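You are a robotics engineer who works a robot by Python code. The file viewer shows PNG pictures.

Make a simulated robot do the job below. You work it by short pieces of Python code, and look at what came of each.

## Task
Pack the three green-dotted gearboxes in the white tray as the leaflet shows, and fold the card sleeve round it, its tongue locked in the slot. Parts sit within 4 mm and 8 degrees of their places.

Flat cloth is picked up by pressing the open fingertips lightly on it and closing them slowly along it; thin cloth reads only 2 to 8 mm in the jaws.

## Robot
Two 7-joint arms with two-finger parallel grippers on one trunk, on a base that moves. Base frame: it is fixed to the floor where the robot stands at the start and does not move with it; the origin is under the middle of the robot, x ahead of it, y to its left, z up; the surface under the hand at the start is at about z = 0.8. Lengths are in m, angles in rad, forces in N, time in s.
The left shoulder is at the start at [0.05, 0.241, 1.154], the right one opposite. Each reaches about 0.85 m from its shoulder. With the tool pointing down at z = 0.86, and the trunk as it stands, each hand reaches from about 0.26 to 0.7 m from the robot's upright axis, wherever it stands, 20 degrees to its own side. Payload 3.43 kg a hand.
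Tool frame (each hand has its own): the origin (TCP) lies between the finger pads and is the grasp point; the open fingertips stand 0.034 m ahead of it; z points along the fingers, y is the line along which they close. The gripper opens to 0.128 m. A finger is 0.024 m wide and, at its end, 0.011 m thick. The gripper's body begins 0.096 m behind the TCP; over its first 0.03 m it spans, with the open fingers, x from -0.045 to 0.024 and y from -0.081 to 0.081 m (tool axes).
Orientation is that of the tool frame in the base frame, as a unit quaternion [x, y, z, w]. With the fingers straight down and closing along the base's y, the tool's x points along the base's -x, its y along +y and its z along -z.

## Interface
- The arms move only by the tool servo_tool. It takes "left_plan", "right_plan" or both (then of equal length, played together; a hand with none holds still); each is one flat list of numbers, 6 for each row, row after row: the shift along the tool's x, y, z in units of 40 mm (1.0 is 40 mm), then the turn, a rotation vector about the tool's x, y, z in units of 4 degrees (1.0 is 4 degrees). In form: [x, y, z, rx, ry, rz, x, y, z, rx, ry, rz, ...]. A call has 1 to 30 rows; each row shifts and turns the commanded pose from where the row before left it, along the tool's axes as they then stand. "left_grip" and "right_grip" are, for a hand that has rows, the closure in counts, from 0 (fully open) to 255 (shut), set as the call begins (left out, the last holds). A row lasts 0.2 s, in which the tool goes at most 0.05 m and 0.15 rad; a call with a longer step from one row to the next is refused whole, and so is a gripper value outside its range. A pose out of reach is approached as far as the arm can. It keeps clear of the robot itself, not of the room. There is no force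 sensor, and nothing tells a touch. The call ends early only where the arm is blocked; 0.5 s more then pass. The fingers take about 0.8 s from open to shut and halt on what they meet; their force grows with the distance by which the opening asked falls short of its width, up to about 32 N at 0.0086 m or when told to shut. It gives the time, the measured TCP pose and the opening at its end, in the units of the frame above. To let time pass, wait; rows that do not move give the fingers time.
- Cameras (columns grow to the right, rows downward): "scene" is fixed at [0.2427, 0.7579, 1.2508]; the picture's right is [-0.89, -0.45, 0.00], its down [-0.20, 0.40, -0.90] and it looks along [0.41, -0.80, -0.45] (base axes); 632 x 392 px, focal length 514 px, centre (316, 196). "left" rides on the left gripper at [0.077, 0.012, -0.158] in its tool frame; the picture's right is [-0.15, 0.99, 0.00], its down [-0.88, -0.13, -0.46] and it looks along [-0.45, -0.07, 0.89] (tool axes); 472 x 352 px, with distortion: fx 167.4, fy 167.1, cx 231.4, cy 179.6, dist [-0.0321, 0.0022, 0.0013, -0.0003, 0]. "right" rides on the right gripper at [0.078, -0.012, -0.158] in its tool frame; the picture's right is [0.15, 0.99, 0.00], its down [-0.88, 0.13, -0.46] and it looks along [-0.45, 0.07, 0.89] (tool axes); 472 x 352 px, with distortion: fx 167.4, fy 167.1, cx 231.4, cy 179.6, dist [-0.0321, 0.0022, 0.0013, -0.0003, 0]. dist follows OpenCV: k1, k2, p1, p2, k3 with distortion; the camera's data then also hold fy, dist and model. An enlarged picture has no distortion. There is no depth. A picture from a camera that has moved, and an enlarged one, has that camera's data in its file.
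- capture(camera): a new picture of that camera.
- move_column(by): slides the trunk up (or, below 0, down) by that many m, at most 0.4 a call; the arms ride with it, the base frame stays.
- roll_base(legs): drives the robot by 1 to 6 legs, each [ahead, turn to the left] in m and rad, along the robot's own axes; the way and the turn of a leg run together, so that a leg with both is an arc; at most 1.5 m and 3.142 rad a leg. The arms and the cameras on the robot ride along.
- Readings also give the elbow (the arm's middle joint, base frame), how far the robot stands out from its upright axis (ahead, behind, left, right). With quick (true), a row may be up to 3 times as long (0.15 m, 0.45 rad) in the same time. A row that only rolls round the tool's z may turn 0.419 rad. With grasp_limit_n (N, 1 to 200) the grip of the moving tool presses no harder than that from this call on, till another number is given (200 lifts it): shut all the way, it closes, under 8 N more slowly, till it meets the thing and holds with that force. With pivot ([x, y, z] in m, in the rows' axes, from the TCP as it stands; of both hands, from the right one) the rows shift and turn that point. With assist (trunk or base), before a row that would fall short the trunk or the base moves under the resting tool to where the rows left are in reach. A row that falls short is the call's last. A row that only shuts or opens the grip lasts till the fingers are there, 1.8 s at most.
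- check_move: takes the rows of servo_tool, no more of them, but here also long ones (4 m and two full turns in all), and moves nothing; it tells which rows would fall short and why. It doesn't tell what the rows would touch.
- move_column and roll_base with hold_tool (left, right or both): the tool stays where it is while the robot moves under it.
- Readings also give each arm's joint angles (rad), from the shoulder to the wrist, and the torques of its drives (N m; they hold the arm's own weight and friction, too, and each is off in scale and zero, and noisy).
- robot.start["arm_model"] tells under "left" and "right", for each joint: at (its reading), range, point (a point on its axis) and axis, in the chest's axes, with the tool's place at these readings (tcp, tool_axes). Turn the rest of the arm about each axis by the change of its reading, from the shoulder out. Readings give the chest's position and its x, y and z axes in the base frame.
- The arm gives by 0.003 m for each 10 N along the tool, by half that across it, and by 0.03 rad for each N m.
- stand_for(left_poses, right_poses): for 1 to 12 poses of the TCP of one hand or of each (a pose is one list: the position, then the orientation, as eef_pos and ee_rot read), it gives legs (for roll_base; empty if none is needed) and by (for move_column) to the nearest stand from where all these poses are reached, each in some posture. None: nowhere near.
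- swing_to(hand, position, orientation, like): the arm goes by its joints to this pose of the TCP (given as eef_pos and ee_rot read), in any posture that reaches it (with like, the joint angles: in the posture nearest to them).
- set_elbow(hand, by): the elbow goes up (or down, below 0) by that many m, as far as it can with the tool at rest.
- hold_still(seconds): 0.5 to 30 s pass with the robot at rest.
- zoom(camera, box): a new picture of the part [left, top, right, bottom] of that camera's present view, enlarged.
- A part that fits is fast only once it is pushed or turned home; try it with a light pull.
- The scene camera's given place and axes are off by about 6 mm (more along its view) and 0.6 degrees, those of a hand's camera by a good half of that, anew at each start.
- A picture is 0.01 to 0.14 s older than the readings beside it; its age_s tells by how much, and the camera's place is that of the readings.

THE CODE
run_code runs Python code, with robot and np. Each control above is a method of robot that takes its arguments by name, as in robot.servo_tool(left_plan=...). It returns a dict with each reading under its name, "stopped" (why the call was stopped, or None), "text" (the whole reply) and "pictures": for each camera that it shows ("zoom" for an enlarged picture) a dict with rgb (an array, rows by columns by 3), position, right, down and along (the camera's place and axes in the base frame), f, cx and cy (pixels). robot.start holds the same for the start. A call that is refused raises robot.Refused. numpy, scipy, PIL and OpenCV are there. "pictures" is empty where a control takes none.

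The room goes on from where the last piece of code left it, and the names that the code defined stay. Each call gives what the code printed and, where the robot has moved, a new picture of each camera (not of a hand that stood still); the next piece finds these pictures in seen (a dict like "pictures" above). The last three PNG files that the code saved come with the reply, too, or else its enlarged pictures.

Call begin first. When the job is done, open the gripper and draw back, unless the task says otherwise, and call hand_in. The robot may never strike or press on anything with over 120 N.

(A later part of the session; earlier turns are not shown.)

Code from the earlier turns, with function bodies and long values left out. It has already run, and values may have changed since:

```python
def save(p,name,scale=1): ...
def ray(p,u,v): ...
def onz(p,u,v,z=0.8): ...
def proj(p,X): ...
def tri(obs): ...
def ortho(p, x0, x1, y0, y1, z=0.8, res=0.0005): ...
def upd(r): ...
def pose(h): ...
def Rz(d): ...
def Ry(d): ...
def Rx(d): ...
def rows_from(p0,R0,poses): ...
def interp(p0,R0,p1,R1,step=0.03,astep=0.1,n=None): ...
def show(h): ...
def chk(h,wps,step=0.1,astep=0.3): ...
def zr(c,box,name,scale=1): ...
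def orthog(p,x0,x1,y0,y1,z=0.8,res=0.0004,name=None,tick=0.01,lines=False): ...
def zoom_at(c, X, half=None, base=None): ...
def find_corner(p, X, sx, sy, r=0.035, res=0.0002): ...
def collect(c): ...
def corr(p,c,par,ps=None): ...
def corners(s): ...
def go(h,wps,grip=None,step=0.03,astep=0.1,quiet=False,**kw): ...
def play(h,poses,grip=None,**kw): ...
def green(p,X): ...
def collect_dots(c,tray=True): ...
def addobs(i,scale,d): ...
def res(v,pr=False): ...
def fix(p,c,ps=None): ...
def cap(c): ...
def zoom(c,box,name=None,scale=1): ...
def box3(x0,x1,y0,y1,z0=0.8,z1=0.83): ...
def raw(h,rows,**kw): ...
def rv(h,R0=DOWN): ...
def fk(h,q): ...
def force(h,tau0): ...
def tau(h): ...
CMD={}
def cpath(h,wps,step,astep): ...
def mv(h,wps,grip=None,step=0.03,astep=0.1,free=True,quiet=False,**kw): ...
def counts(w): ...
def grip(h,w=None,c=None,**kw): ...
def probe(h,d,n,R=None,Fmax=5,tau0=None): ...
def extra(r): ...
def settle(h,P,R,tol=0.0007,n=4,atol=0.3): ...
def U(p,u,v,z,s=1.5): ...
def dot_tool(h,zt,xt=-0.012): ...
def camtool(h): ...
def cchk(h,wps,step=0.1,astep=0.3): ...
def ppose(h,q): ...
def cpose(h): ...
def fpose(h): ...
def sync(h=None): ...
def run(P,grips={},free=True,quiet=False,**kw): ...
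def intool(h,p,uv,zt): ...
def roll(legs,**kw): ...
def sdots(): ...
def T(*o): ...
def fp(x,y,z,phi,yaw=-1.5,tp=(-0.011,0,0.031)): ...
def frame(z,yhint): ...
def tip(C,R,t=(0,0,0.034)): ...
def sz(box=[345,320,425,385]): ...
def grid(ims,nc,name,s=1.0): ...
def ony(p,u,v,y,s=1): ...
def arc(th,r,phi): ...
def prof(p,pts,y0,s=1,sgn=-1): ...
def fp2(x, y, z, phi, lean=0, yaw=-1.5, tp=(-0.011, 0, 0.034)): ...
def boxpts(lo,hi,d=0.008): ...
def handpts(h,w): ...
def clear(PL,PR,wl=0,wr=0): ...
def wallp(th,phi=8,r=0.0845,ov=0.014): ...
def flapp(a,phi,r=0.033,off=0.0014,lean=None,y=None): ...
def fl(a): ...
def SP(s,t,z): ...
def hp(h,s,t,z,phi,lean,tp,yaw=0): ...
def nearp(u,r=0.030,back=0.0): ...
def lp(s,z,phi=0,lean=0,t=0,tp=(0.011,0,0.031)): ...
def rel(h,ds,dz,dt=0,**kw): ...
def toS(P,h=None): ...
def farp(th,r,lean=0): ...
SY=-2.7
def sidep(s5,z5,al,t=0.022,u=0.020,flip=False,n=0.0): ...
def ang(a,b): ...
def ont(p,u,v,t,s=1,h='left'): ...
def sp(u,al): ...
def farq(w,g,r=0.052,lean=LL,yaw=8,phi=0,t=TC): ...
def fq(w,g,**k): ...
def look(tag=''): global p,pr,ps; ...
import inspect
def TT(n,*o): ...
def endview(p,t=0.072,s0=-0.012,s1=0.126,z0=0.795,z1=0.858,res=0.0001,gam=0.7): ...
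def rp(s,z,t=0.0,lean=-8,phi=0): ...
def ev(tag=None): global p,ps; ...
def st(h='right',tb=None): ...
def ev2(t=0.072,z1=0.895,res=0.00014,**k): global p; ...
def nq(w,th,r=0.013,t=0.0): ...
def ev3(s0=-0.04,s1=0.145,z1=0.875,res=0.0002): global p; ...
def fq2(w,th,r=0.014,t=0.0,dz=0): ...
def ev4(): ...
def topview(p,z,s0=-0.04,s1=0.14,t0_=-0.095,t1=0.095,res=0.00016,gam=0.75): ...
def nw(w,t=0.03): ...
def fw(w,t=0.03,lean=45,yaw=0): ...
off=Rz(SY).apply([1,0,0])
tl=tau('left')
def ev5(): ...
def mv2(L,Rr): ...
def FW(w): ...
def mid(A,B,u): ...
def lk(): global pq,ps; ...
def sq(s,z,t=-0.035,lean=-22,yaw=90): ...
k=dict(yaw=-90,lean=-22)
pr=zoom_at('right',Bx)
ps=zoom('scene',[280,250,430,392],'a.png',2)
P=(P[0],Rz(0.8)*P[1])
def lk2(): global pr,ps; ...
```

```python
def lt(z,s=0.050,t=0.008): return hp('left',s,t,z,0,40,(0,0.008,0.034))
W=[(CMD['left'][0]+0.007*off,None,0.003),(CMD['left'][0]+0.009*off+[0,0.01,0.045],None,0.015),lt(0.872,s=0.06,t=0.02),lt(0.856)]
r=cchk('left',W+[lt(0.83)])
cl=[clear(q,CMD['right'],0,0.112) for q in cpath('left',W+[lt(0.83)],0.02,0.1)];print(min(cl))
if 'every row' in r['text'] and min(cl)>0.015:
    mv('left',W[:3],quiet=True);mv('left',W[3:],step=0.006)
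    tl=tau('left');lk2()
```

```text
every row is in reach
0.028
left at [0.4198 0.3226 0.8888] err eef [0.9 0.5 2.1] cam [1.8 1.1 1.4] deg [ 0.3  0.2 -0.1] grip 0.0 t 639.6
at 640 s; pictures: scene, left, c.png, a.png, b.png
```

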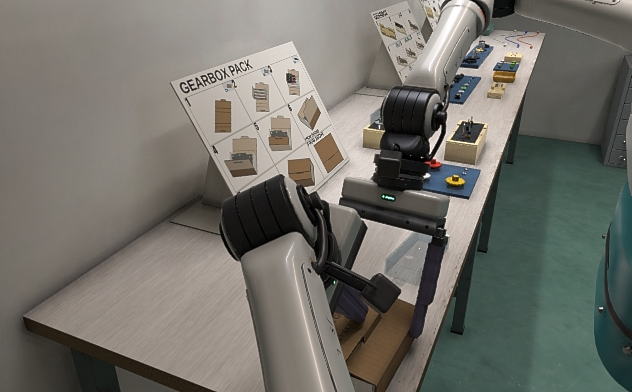

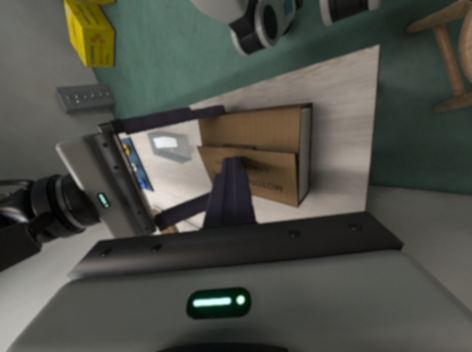

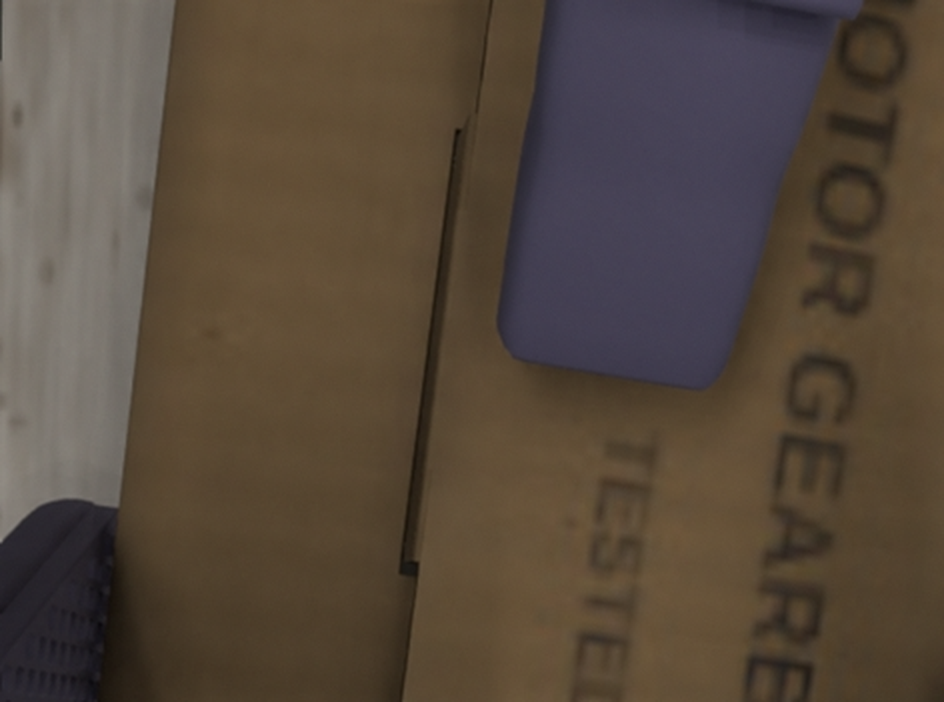

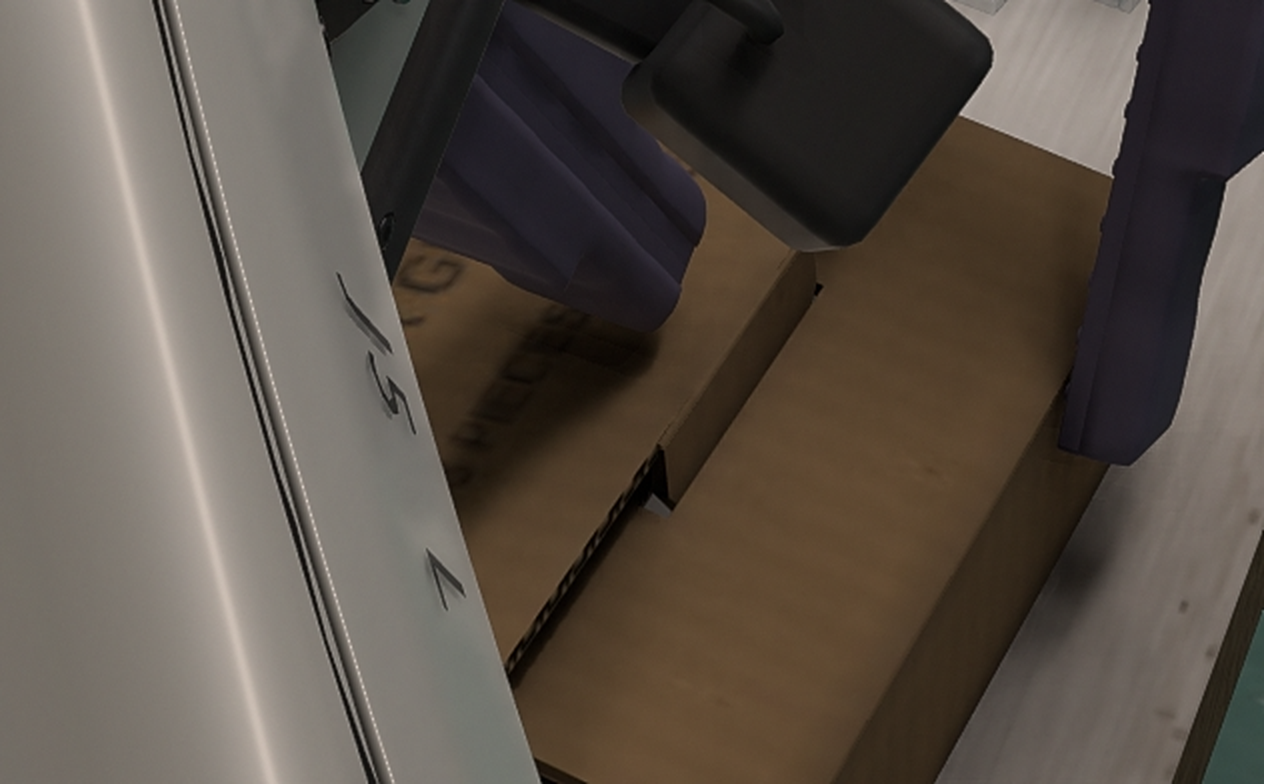

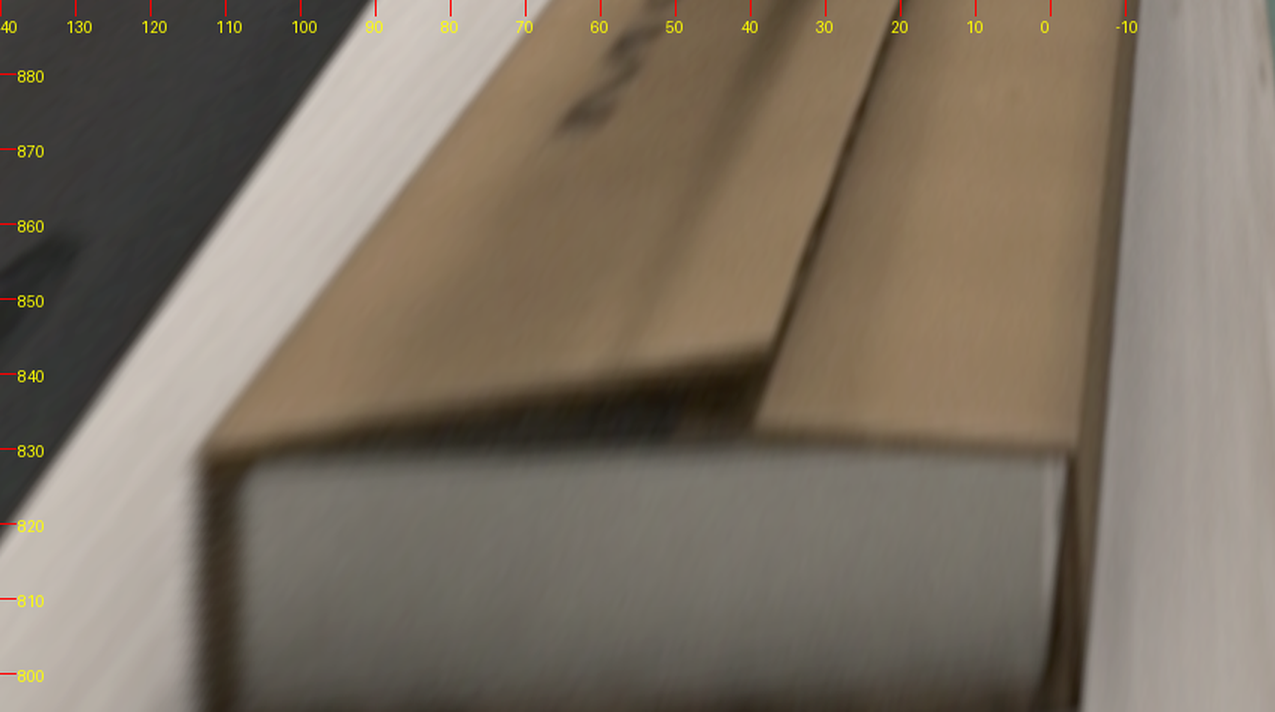

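```python
rel('left',0,-0.004);st('left',tl)
S=[]
for i in range(10):
    rel('left',-0.00015,-0.0015);F=st('left',tl)
    if i%2==1 or F[2]>5: S.append(robot.zoom(camera='scene',box=[325,300,400,350])['pictures']['zoom']['rgb'])
    if F[2]>5:break
lk2();grid(S,3,'b.png',1)
```

```text
[-0.4  0.5  0.1] [ 51.8  26.9 884.1] [ 50.6  24.1 883.8]
[-0.1 -0.2 -0.9] [ 51.5  25.1 881.7] [ 50.4  24.1 882.3]
[-0.5  0.3 -0.3] [ 51.2  25.2 881.2] [ 50.3  24.1 880.8]
[-0.5  0.7  0.3] [ 52.1  26.3 878.5] [ 50.1  24.1 879.3]
[-1.1 -0.3 -0.1] [ 52.   25.6 877.4] [ 50.   24.1 877.8]
[-0.9 -0.   1.4] [ 52.5  25.9 876.2] [ 49.8  24.1 876.3]
[-1.  -0.5  1.6] [ 51.2  25.3 874.9] [ 49.7  24.1 874.8]
[-1.1 -0.1  3. ] [ 51.3  26.3 874.9] [ 49.5  24.1 873.3]
[-1.1  0.1  3.4] [ 50.4  26.2 873.4] [ 49.4  24.1 871.8]
[-0.8  0.1  4.4] [ 50.3  26.2 873. ] [ 49.2  24.1 870.3]
[-1.1  0.4  5.1] [ 50.2  26.3 872. ] [ 49.1  24.1 868.8]
at 646 s; pictures: scene, left, c.png, a.png, b.png
```

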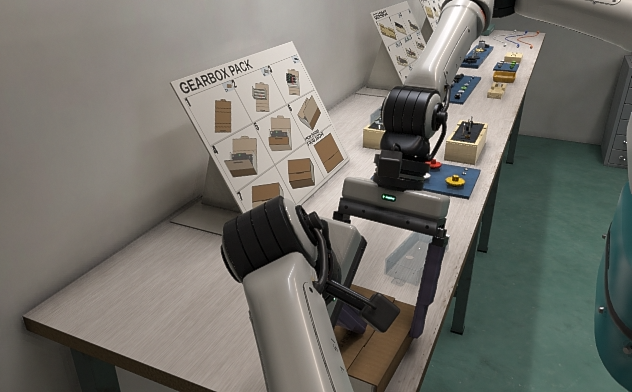

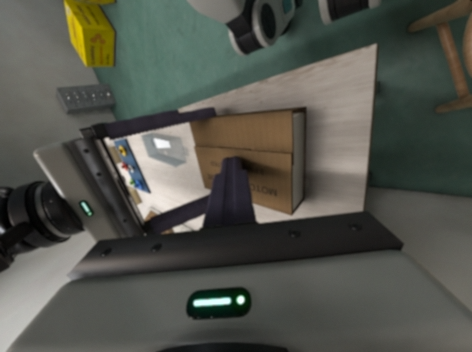

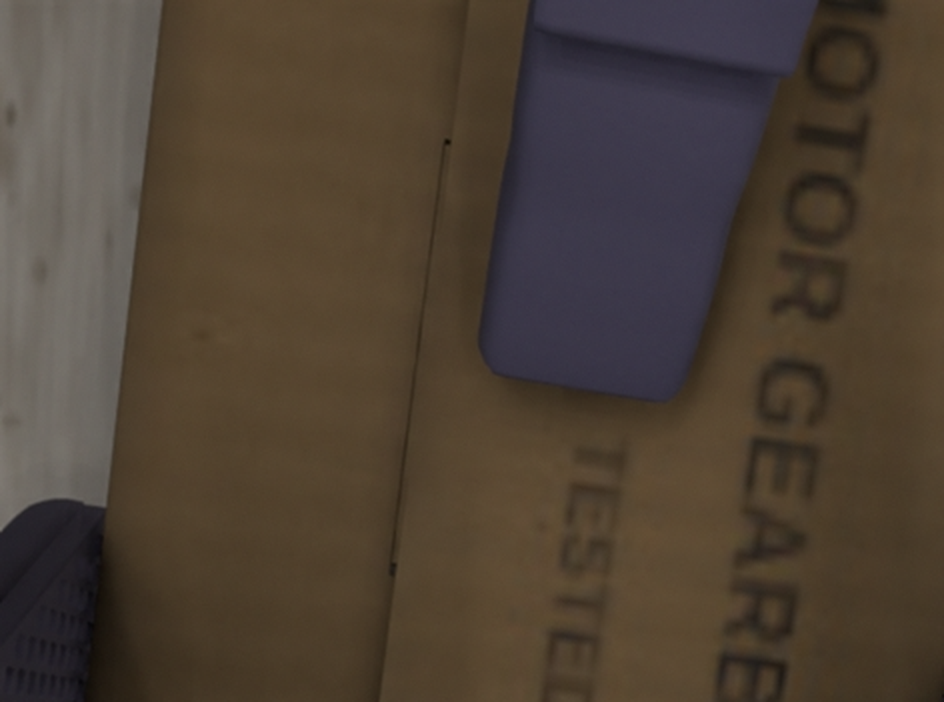

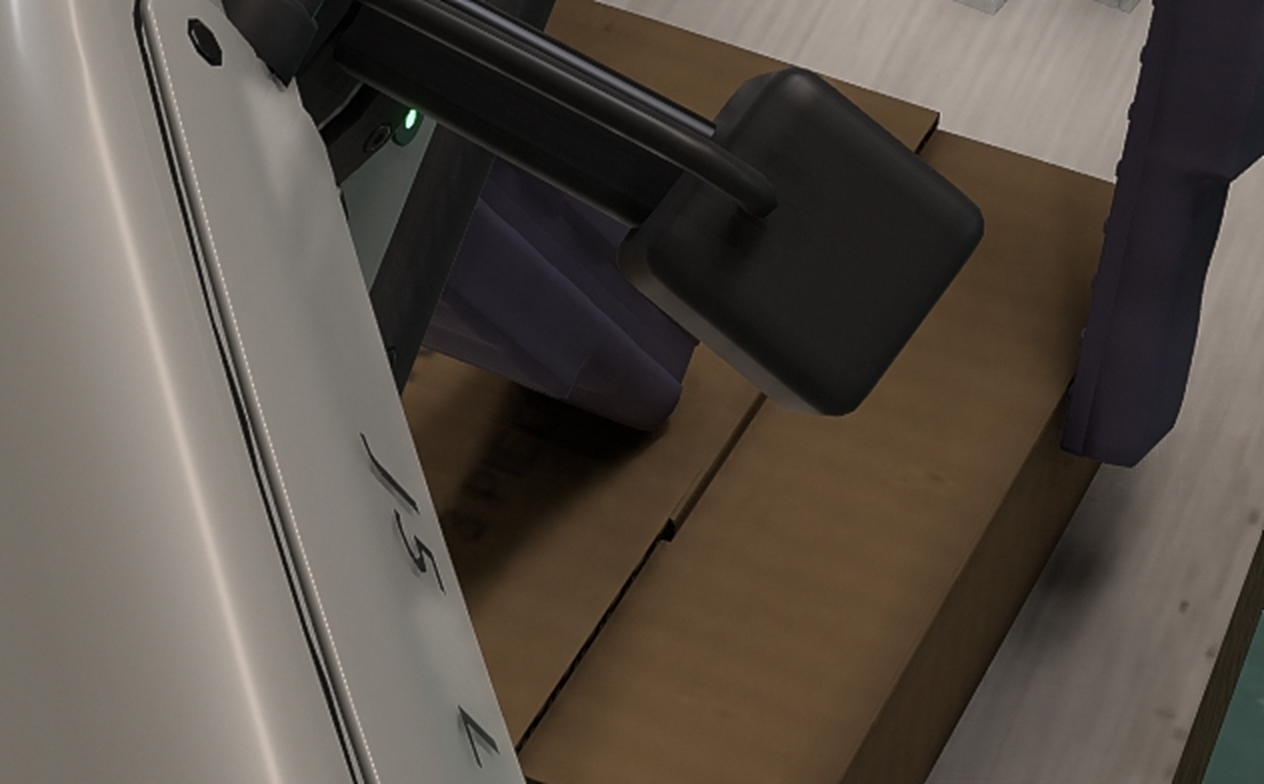

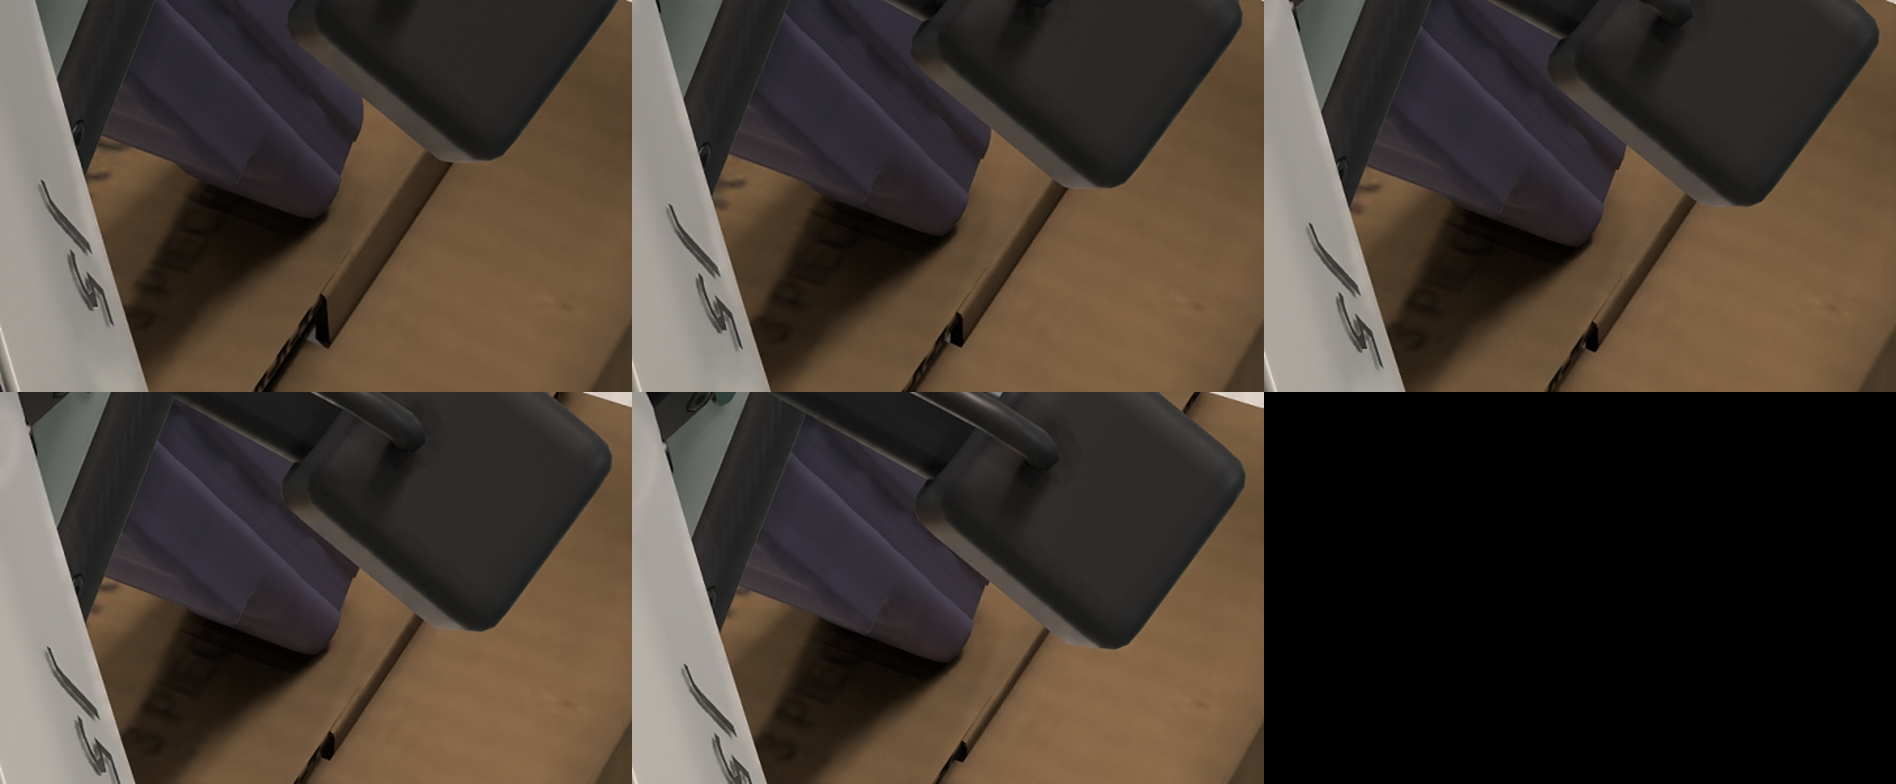

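```python
for i in range(5):
    rel('left',0,-0.0015);F=st('left',tl)
    if F[2]>11.5:break
robot.hold_still(seconds=1)
zt=toS(CMD['left'][0])[2]
rel('left',0,0.8695-zt);st('left',tl)
grip('right',c=22);grip('right',c=0)
S=[robot.zoom(camera='scene',box=[325,300,400,350])['pictures']['zoom']['rgb']]
for i in range(5):
    rel('left',0,0.0025);F=st('left',tl)
    S.append(robot.zoom(camera='scene',box=[325,300,400,350])['pictures']['zoom']['rgb'])
lk2();grid(S,3,'b.png',1)
```

```text
[-0.8 -0.1  5.7] [ 50.2  26.4 871.5] [ 49.1  24.1 867.3]
[-1.6  0.2  9.4] [ 50.6  26.5 869.4] [ 49.1  24.1 865.8]
[-1.9  0.1 11.5] [ 50.6  26.6 869.1] [ 49.1  24.1 864.3]
[-2.4  0.9 13.9] [ 50.7  25.7 869.4] [ 49.1  24.1 862.8]
[-0.7 -0.8  4.1] [ 51.7  27.1 870.2] [ 49.1  24.1 869.5]
right grip 0.1168 None
right grip 0.1279 None
[-1.1  1.1  2.5] [ 52.   26.7 870.8] [ 49.1  24.1 872. ]
[ 0.5 -0.3 -1.1] [ 51.5  26.6 873.6] [ 49.1  24.1 874.5]
[ 0.3 -0.9 -1.5] [ 51.5  24.7 875.8] [ 49.1  24.1 877. ]
[ 0.  -0.5 -0.8] [ 50.9  26.2 879.5] [ 49.1  24.1 879.5]
[ 0.4 -0.6 -1.2] [ 50.6  26.2 883. ] [ 49.1  24.1 882. ]
at 654 s; pictures: scene, right, left, c.png, a.png, b.png
```

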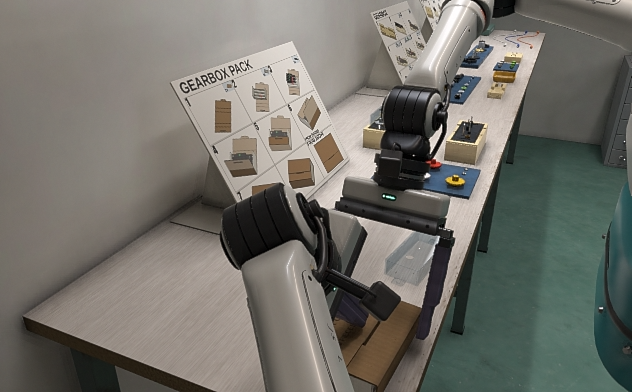

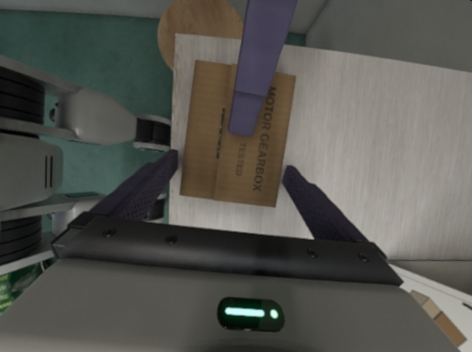

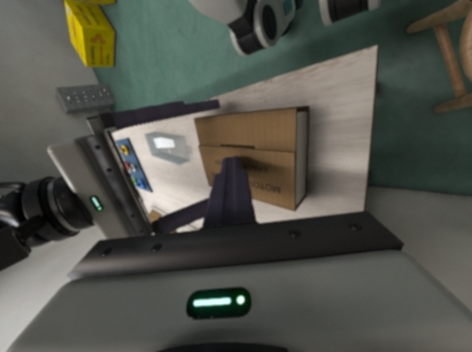

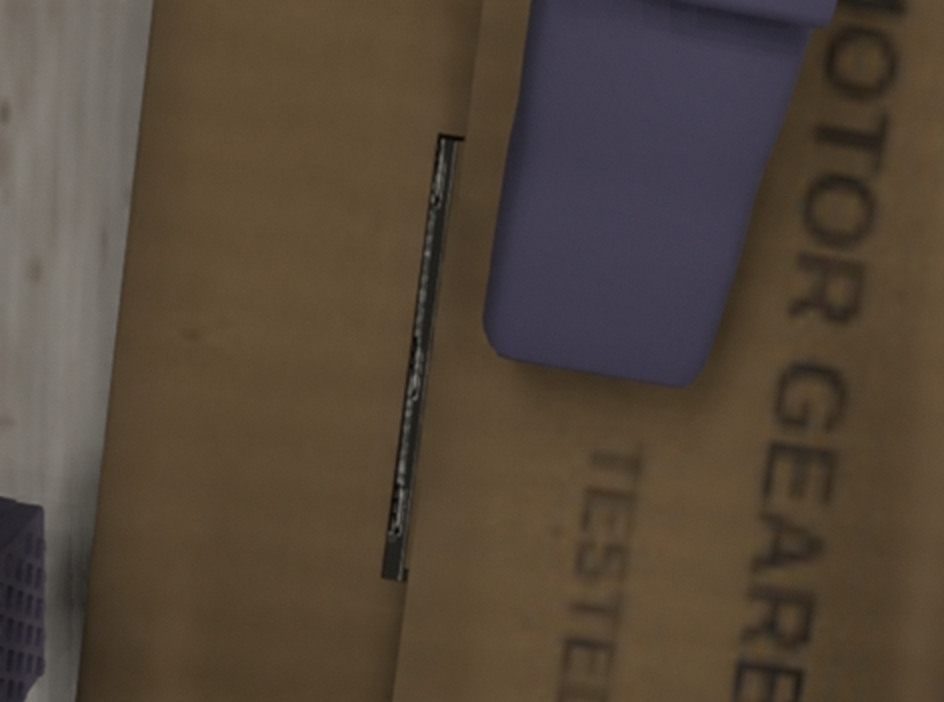

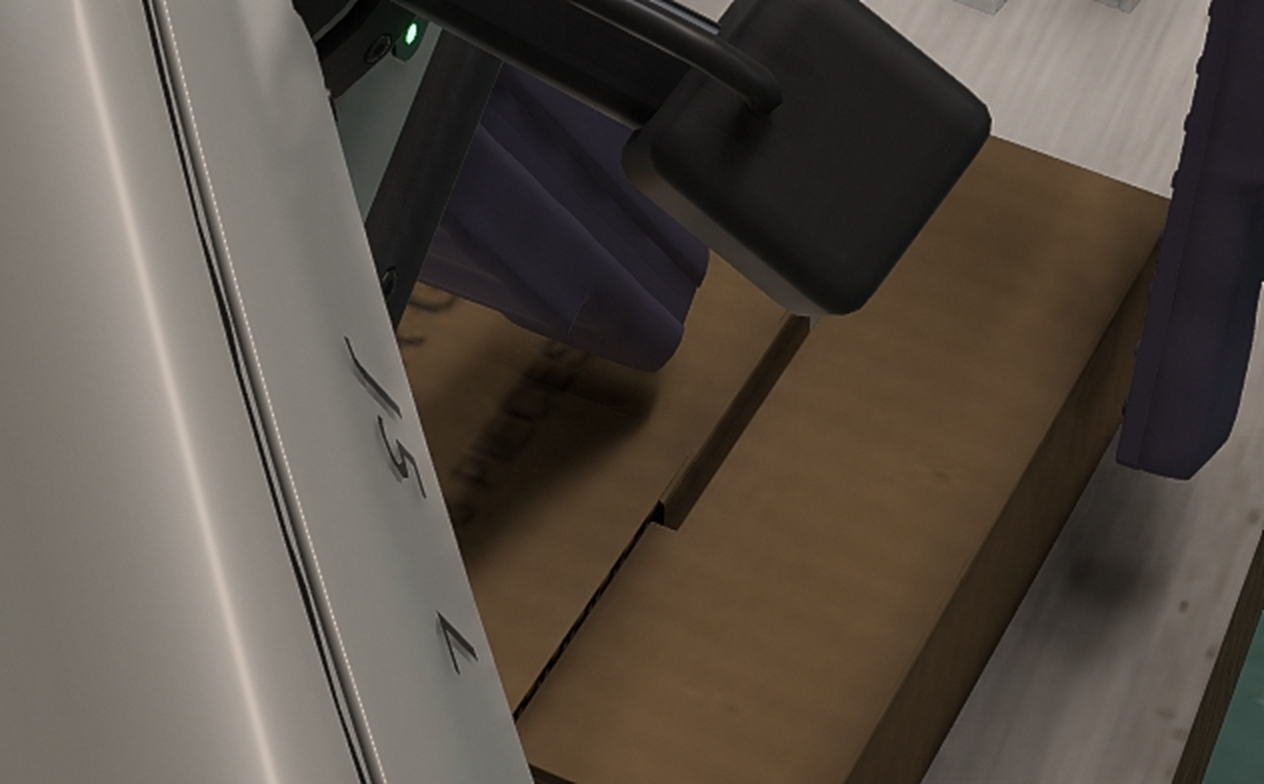

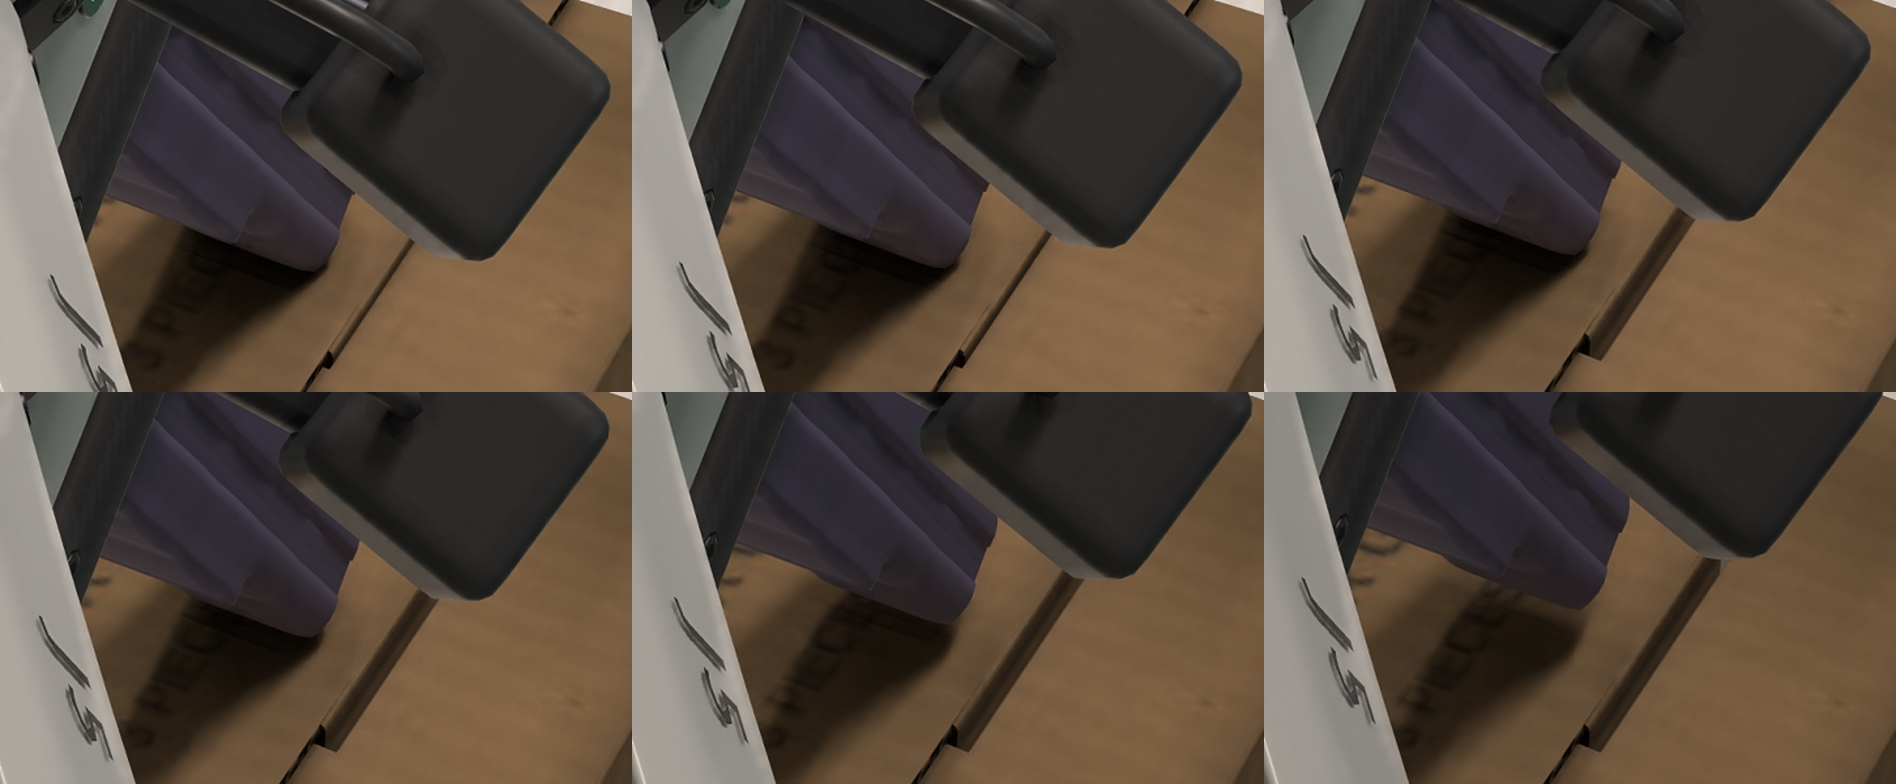

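```python
mv('left',[(CMD['left'][0]+[0,0.005,0.02],None,0.01),(CMD['left'][0]+[0.03,0.10,0.03],None)],quiet=True)
mv('right',[(CMD['right'][0]+[0,-0.012,0.04],None,0.01),(CMD['right'][0]+[0,-0.03,0.09],None)],quiet=True)
PV=hp('left',0.122,0.125,0.875,0,62,(0,0,0))
r=cchk('left',[PV])
if 'every row' in r['text']: mv('left',[PV],quiet=True)
robot.hold_still(seconds=3)
save(ev3(s0=-0.022,s1=0.122,z1=0.86,res=0.0001),'b.png',1)
ps=zoom('scene',[280,270,430,392],'a.png',2)
Bx=[SP(s,t,0.835) for s in(-0.02,0.125) for t in(-0.085,0.085)]
pr=zoom_at('right',Bx);save(pr,'c.png',2)
```

```text
every row is in reach
at 662 s; pictures: scene, right, left, b.png, a.png, c.png
```

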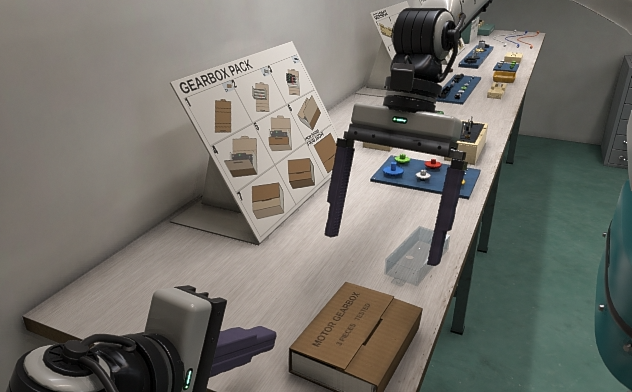

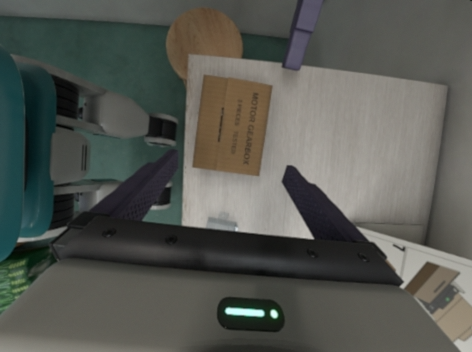

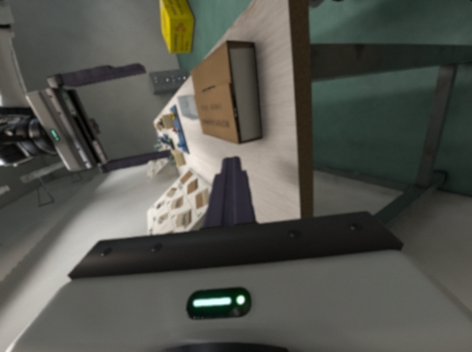

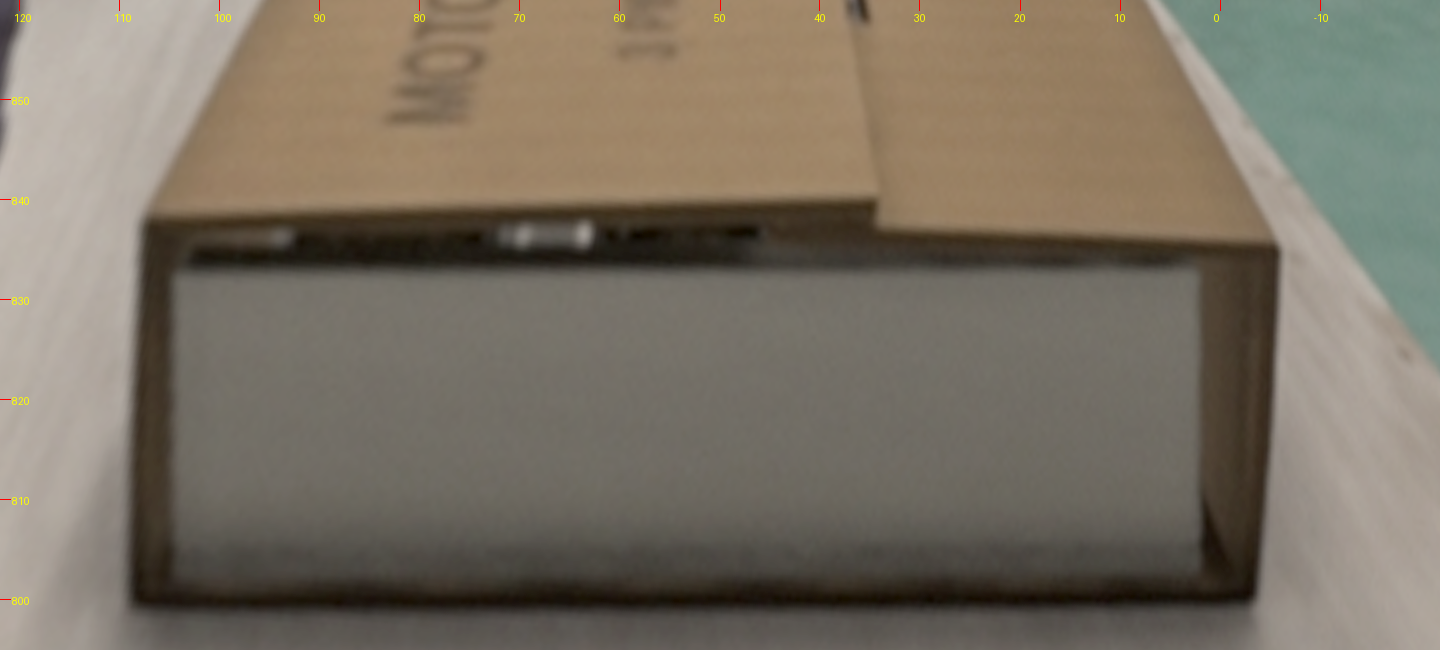

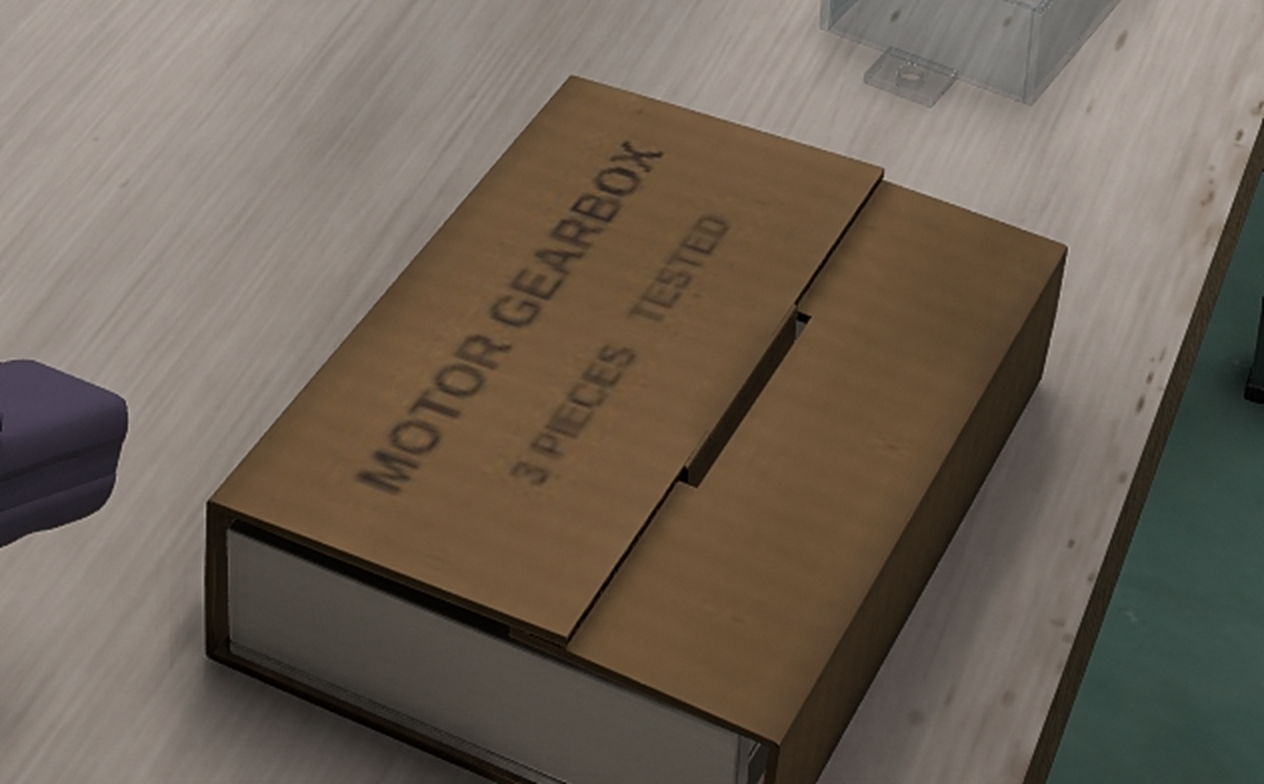

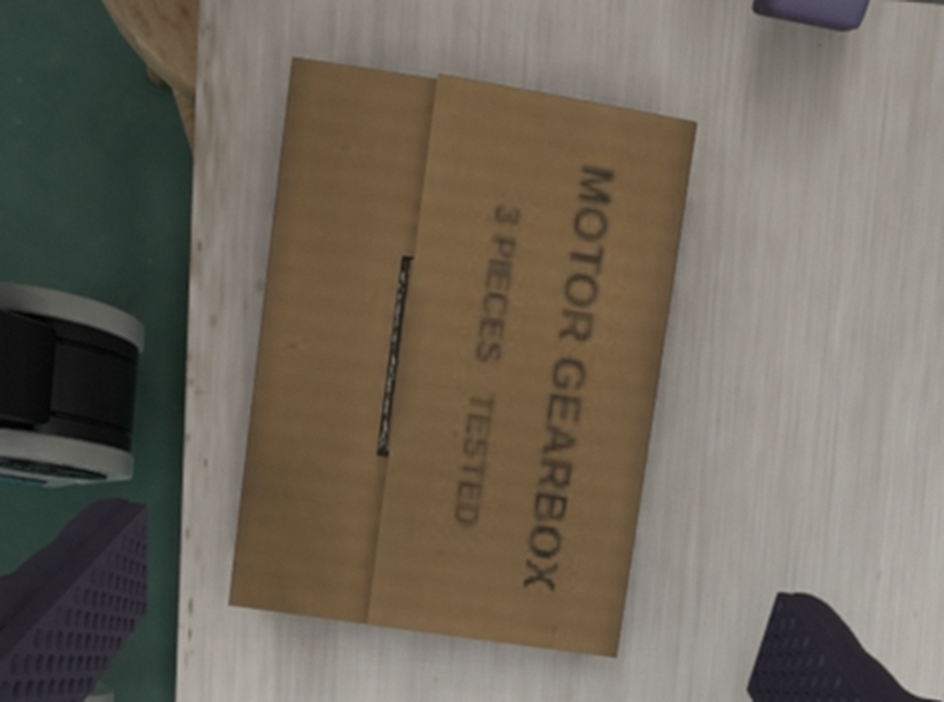

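```python
mv('left',[(CMD['left'][0]+[0,0.07,0.03],None)],quiet=True)
def pu(d,z=0.811):
    P=rp(-0.0146,z,t=0.0,lean=0,phi=10)
    return (P[0]+d*Rz(SY+0.8).apply([1,0,0]),Rz(0.8)*P[1])
W=[(CMD['right'][0]+[0,0,0.01],None),pu(0.03,0.93),pu(-0.008,0.87),pu(-0.008)]
r=cchk('right',W+[pu(0.12),pu(0.243),pu(0.233),pu(0.22,0.9)])
print(min(clear(CMD['left'],q,0,0.128) for q in cpath('right',W+[pu(0.243)],0.03,0.15)))
if 'every row' in r['text']:
    mv('right',W[:2],grip=counts(0.07),quiet=True);mv('right',W[2:3],quiet=True);mv('right',[pu(-0.008,0.825)],step=0.012);mv('right',W[3:],step=0.005)
    t0=tau('right')
    save(ev3(s0=-0.05,s1=0.122,z1=0.88,res=0.00013),'b.png',1)
    ps=zoom('scene',[300,270,450,392],'a.png',2)
```

```text
every row is in reach
0.076
right at [0.3361 0.3019 0.8598] err eef [-1.3 -1.2  1.7] cam [-0.9  1.   1.1] deg [ 0.   0.2 -0.1] grip 0.0692 t 668.7
right at [0.3351 0.3011 0.844 ] err eef [-1.8 -1.5 -0.1] cam [-2.1 -0.1 -0.8] deg [ 0.2 -0.2  0.2] grip 0.0692 t 669.8
at 670 s; pictures: scene, right, left, b.png, a.png
```

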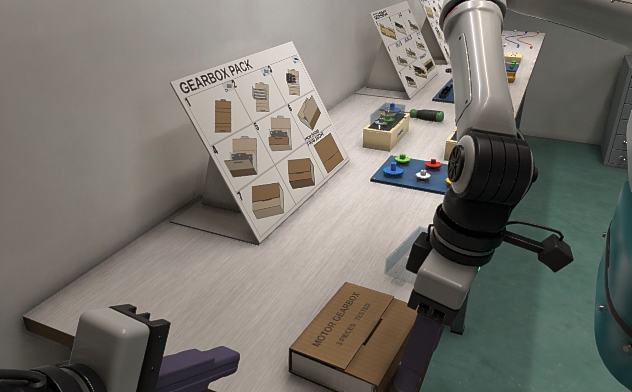

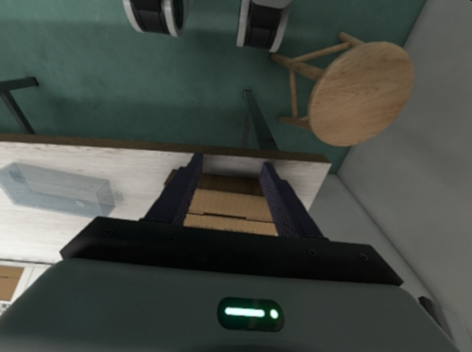

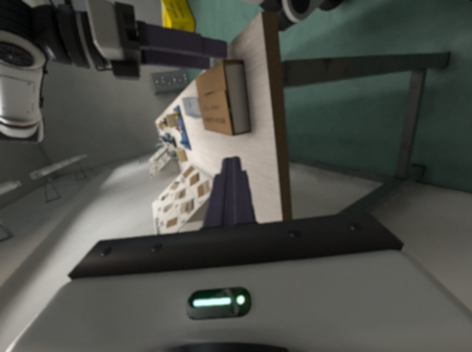

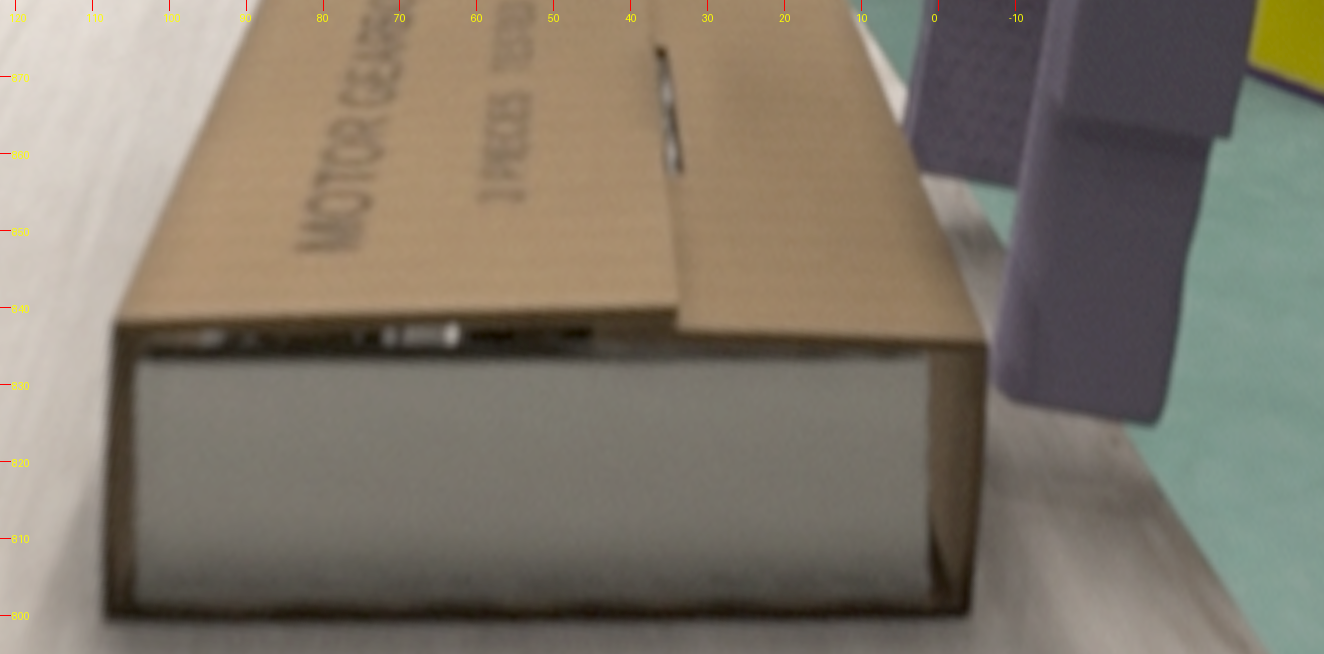

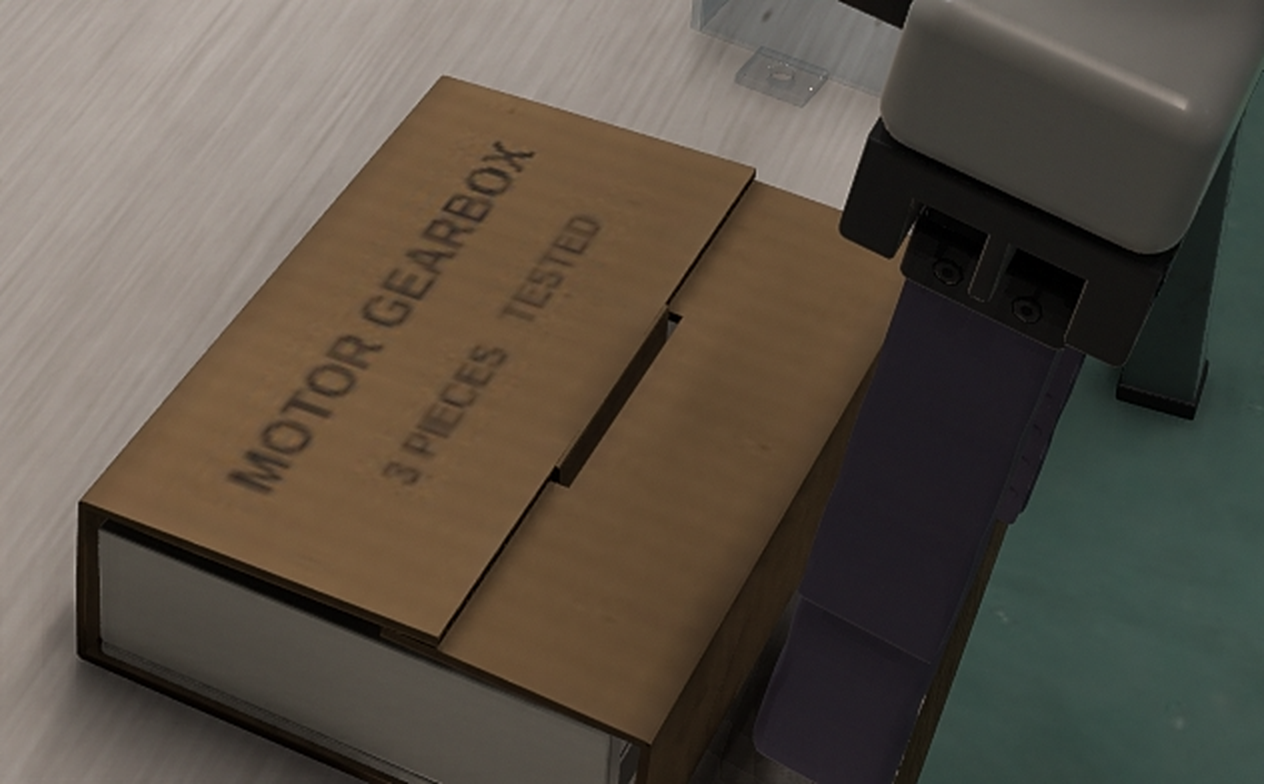

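```python
mv('right',[pu(0.006)],free=False,quiet=True,step=0.002);st()
mv('right',[pu(0.04)],free=False,quiet=True,step=0.004);st()
save(ev3(s0=-0.01,s1=0.165,z1=0.88,res=0.00013),'b.png',1)
ps=zoom('scene',[260,260,410,382],'a.png',2)
```

```text
[-0.6  0.4 -1.5] [-14.9   0.9 843.7] [-14.5   0.1 844.5]
[-0.5 -0.  -0.6] [ 20.3   0.6 842.9] [ 19.5   0.6 844.5]
at 674 s; pictures: scene, right, b.png, a.png
```

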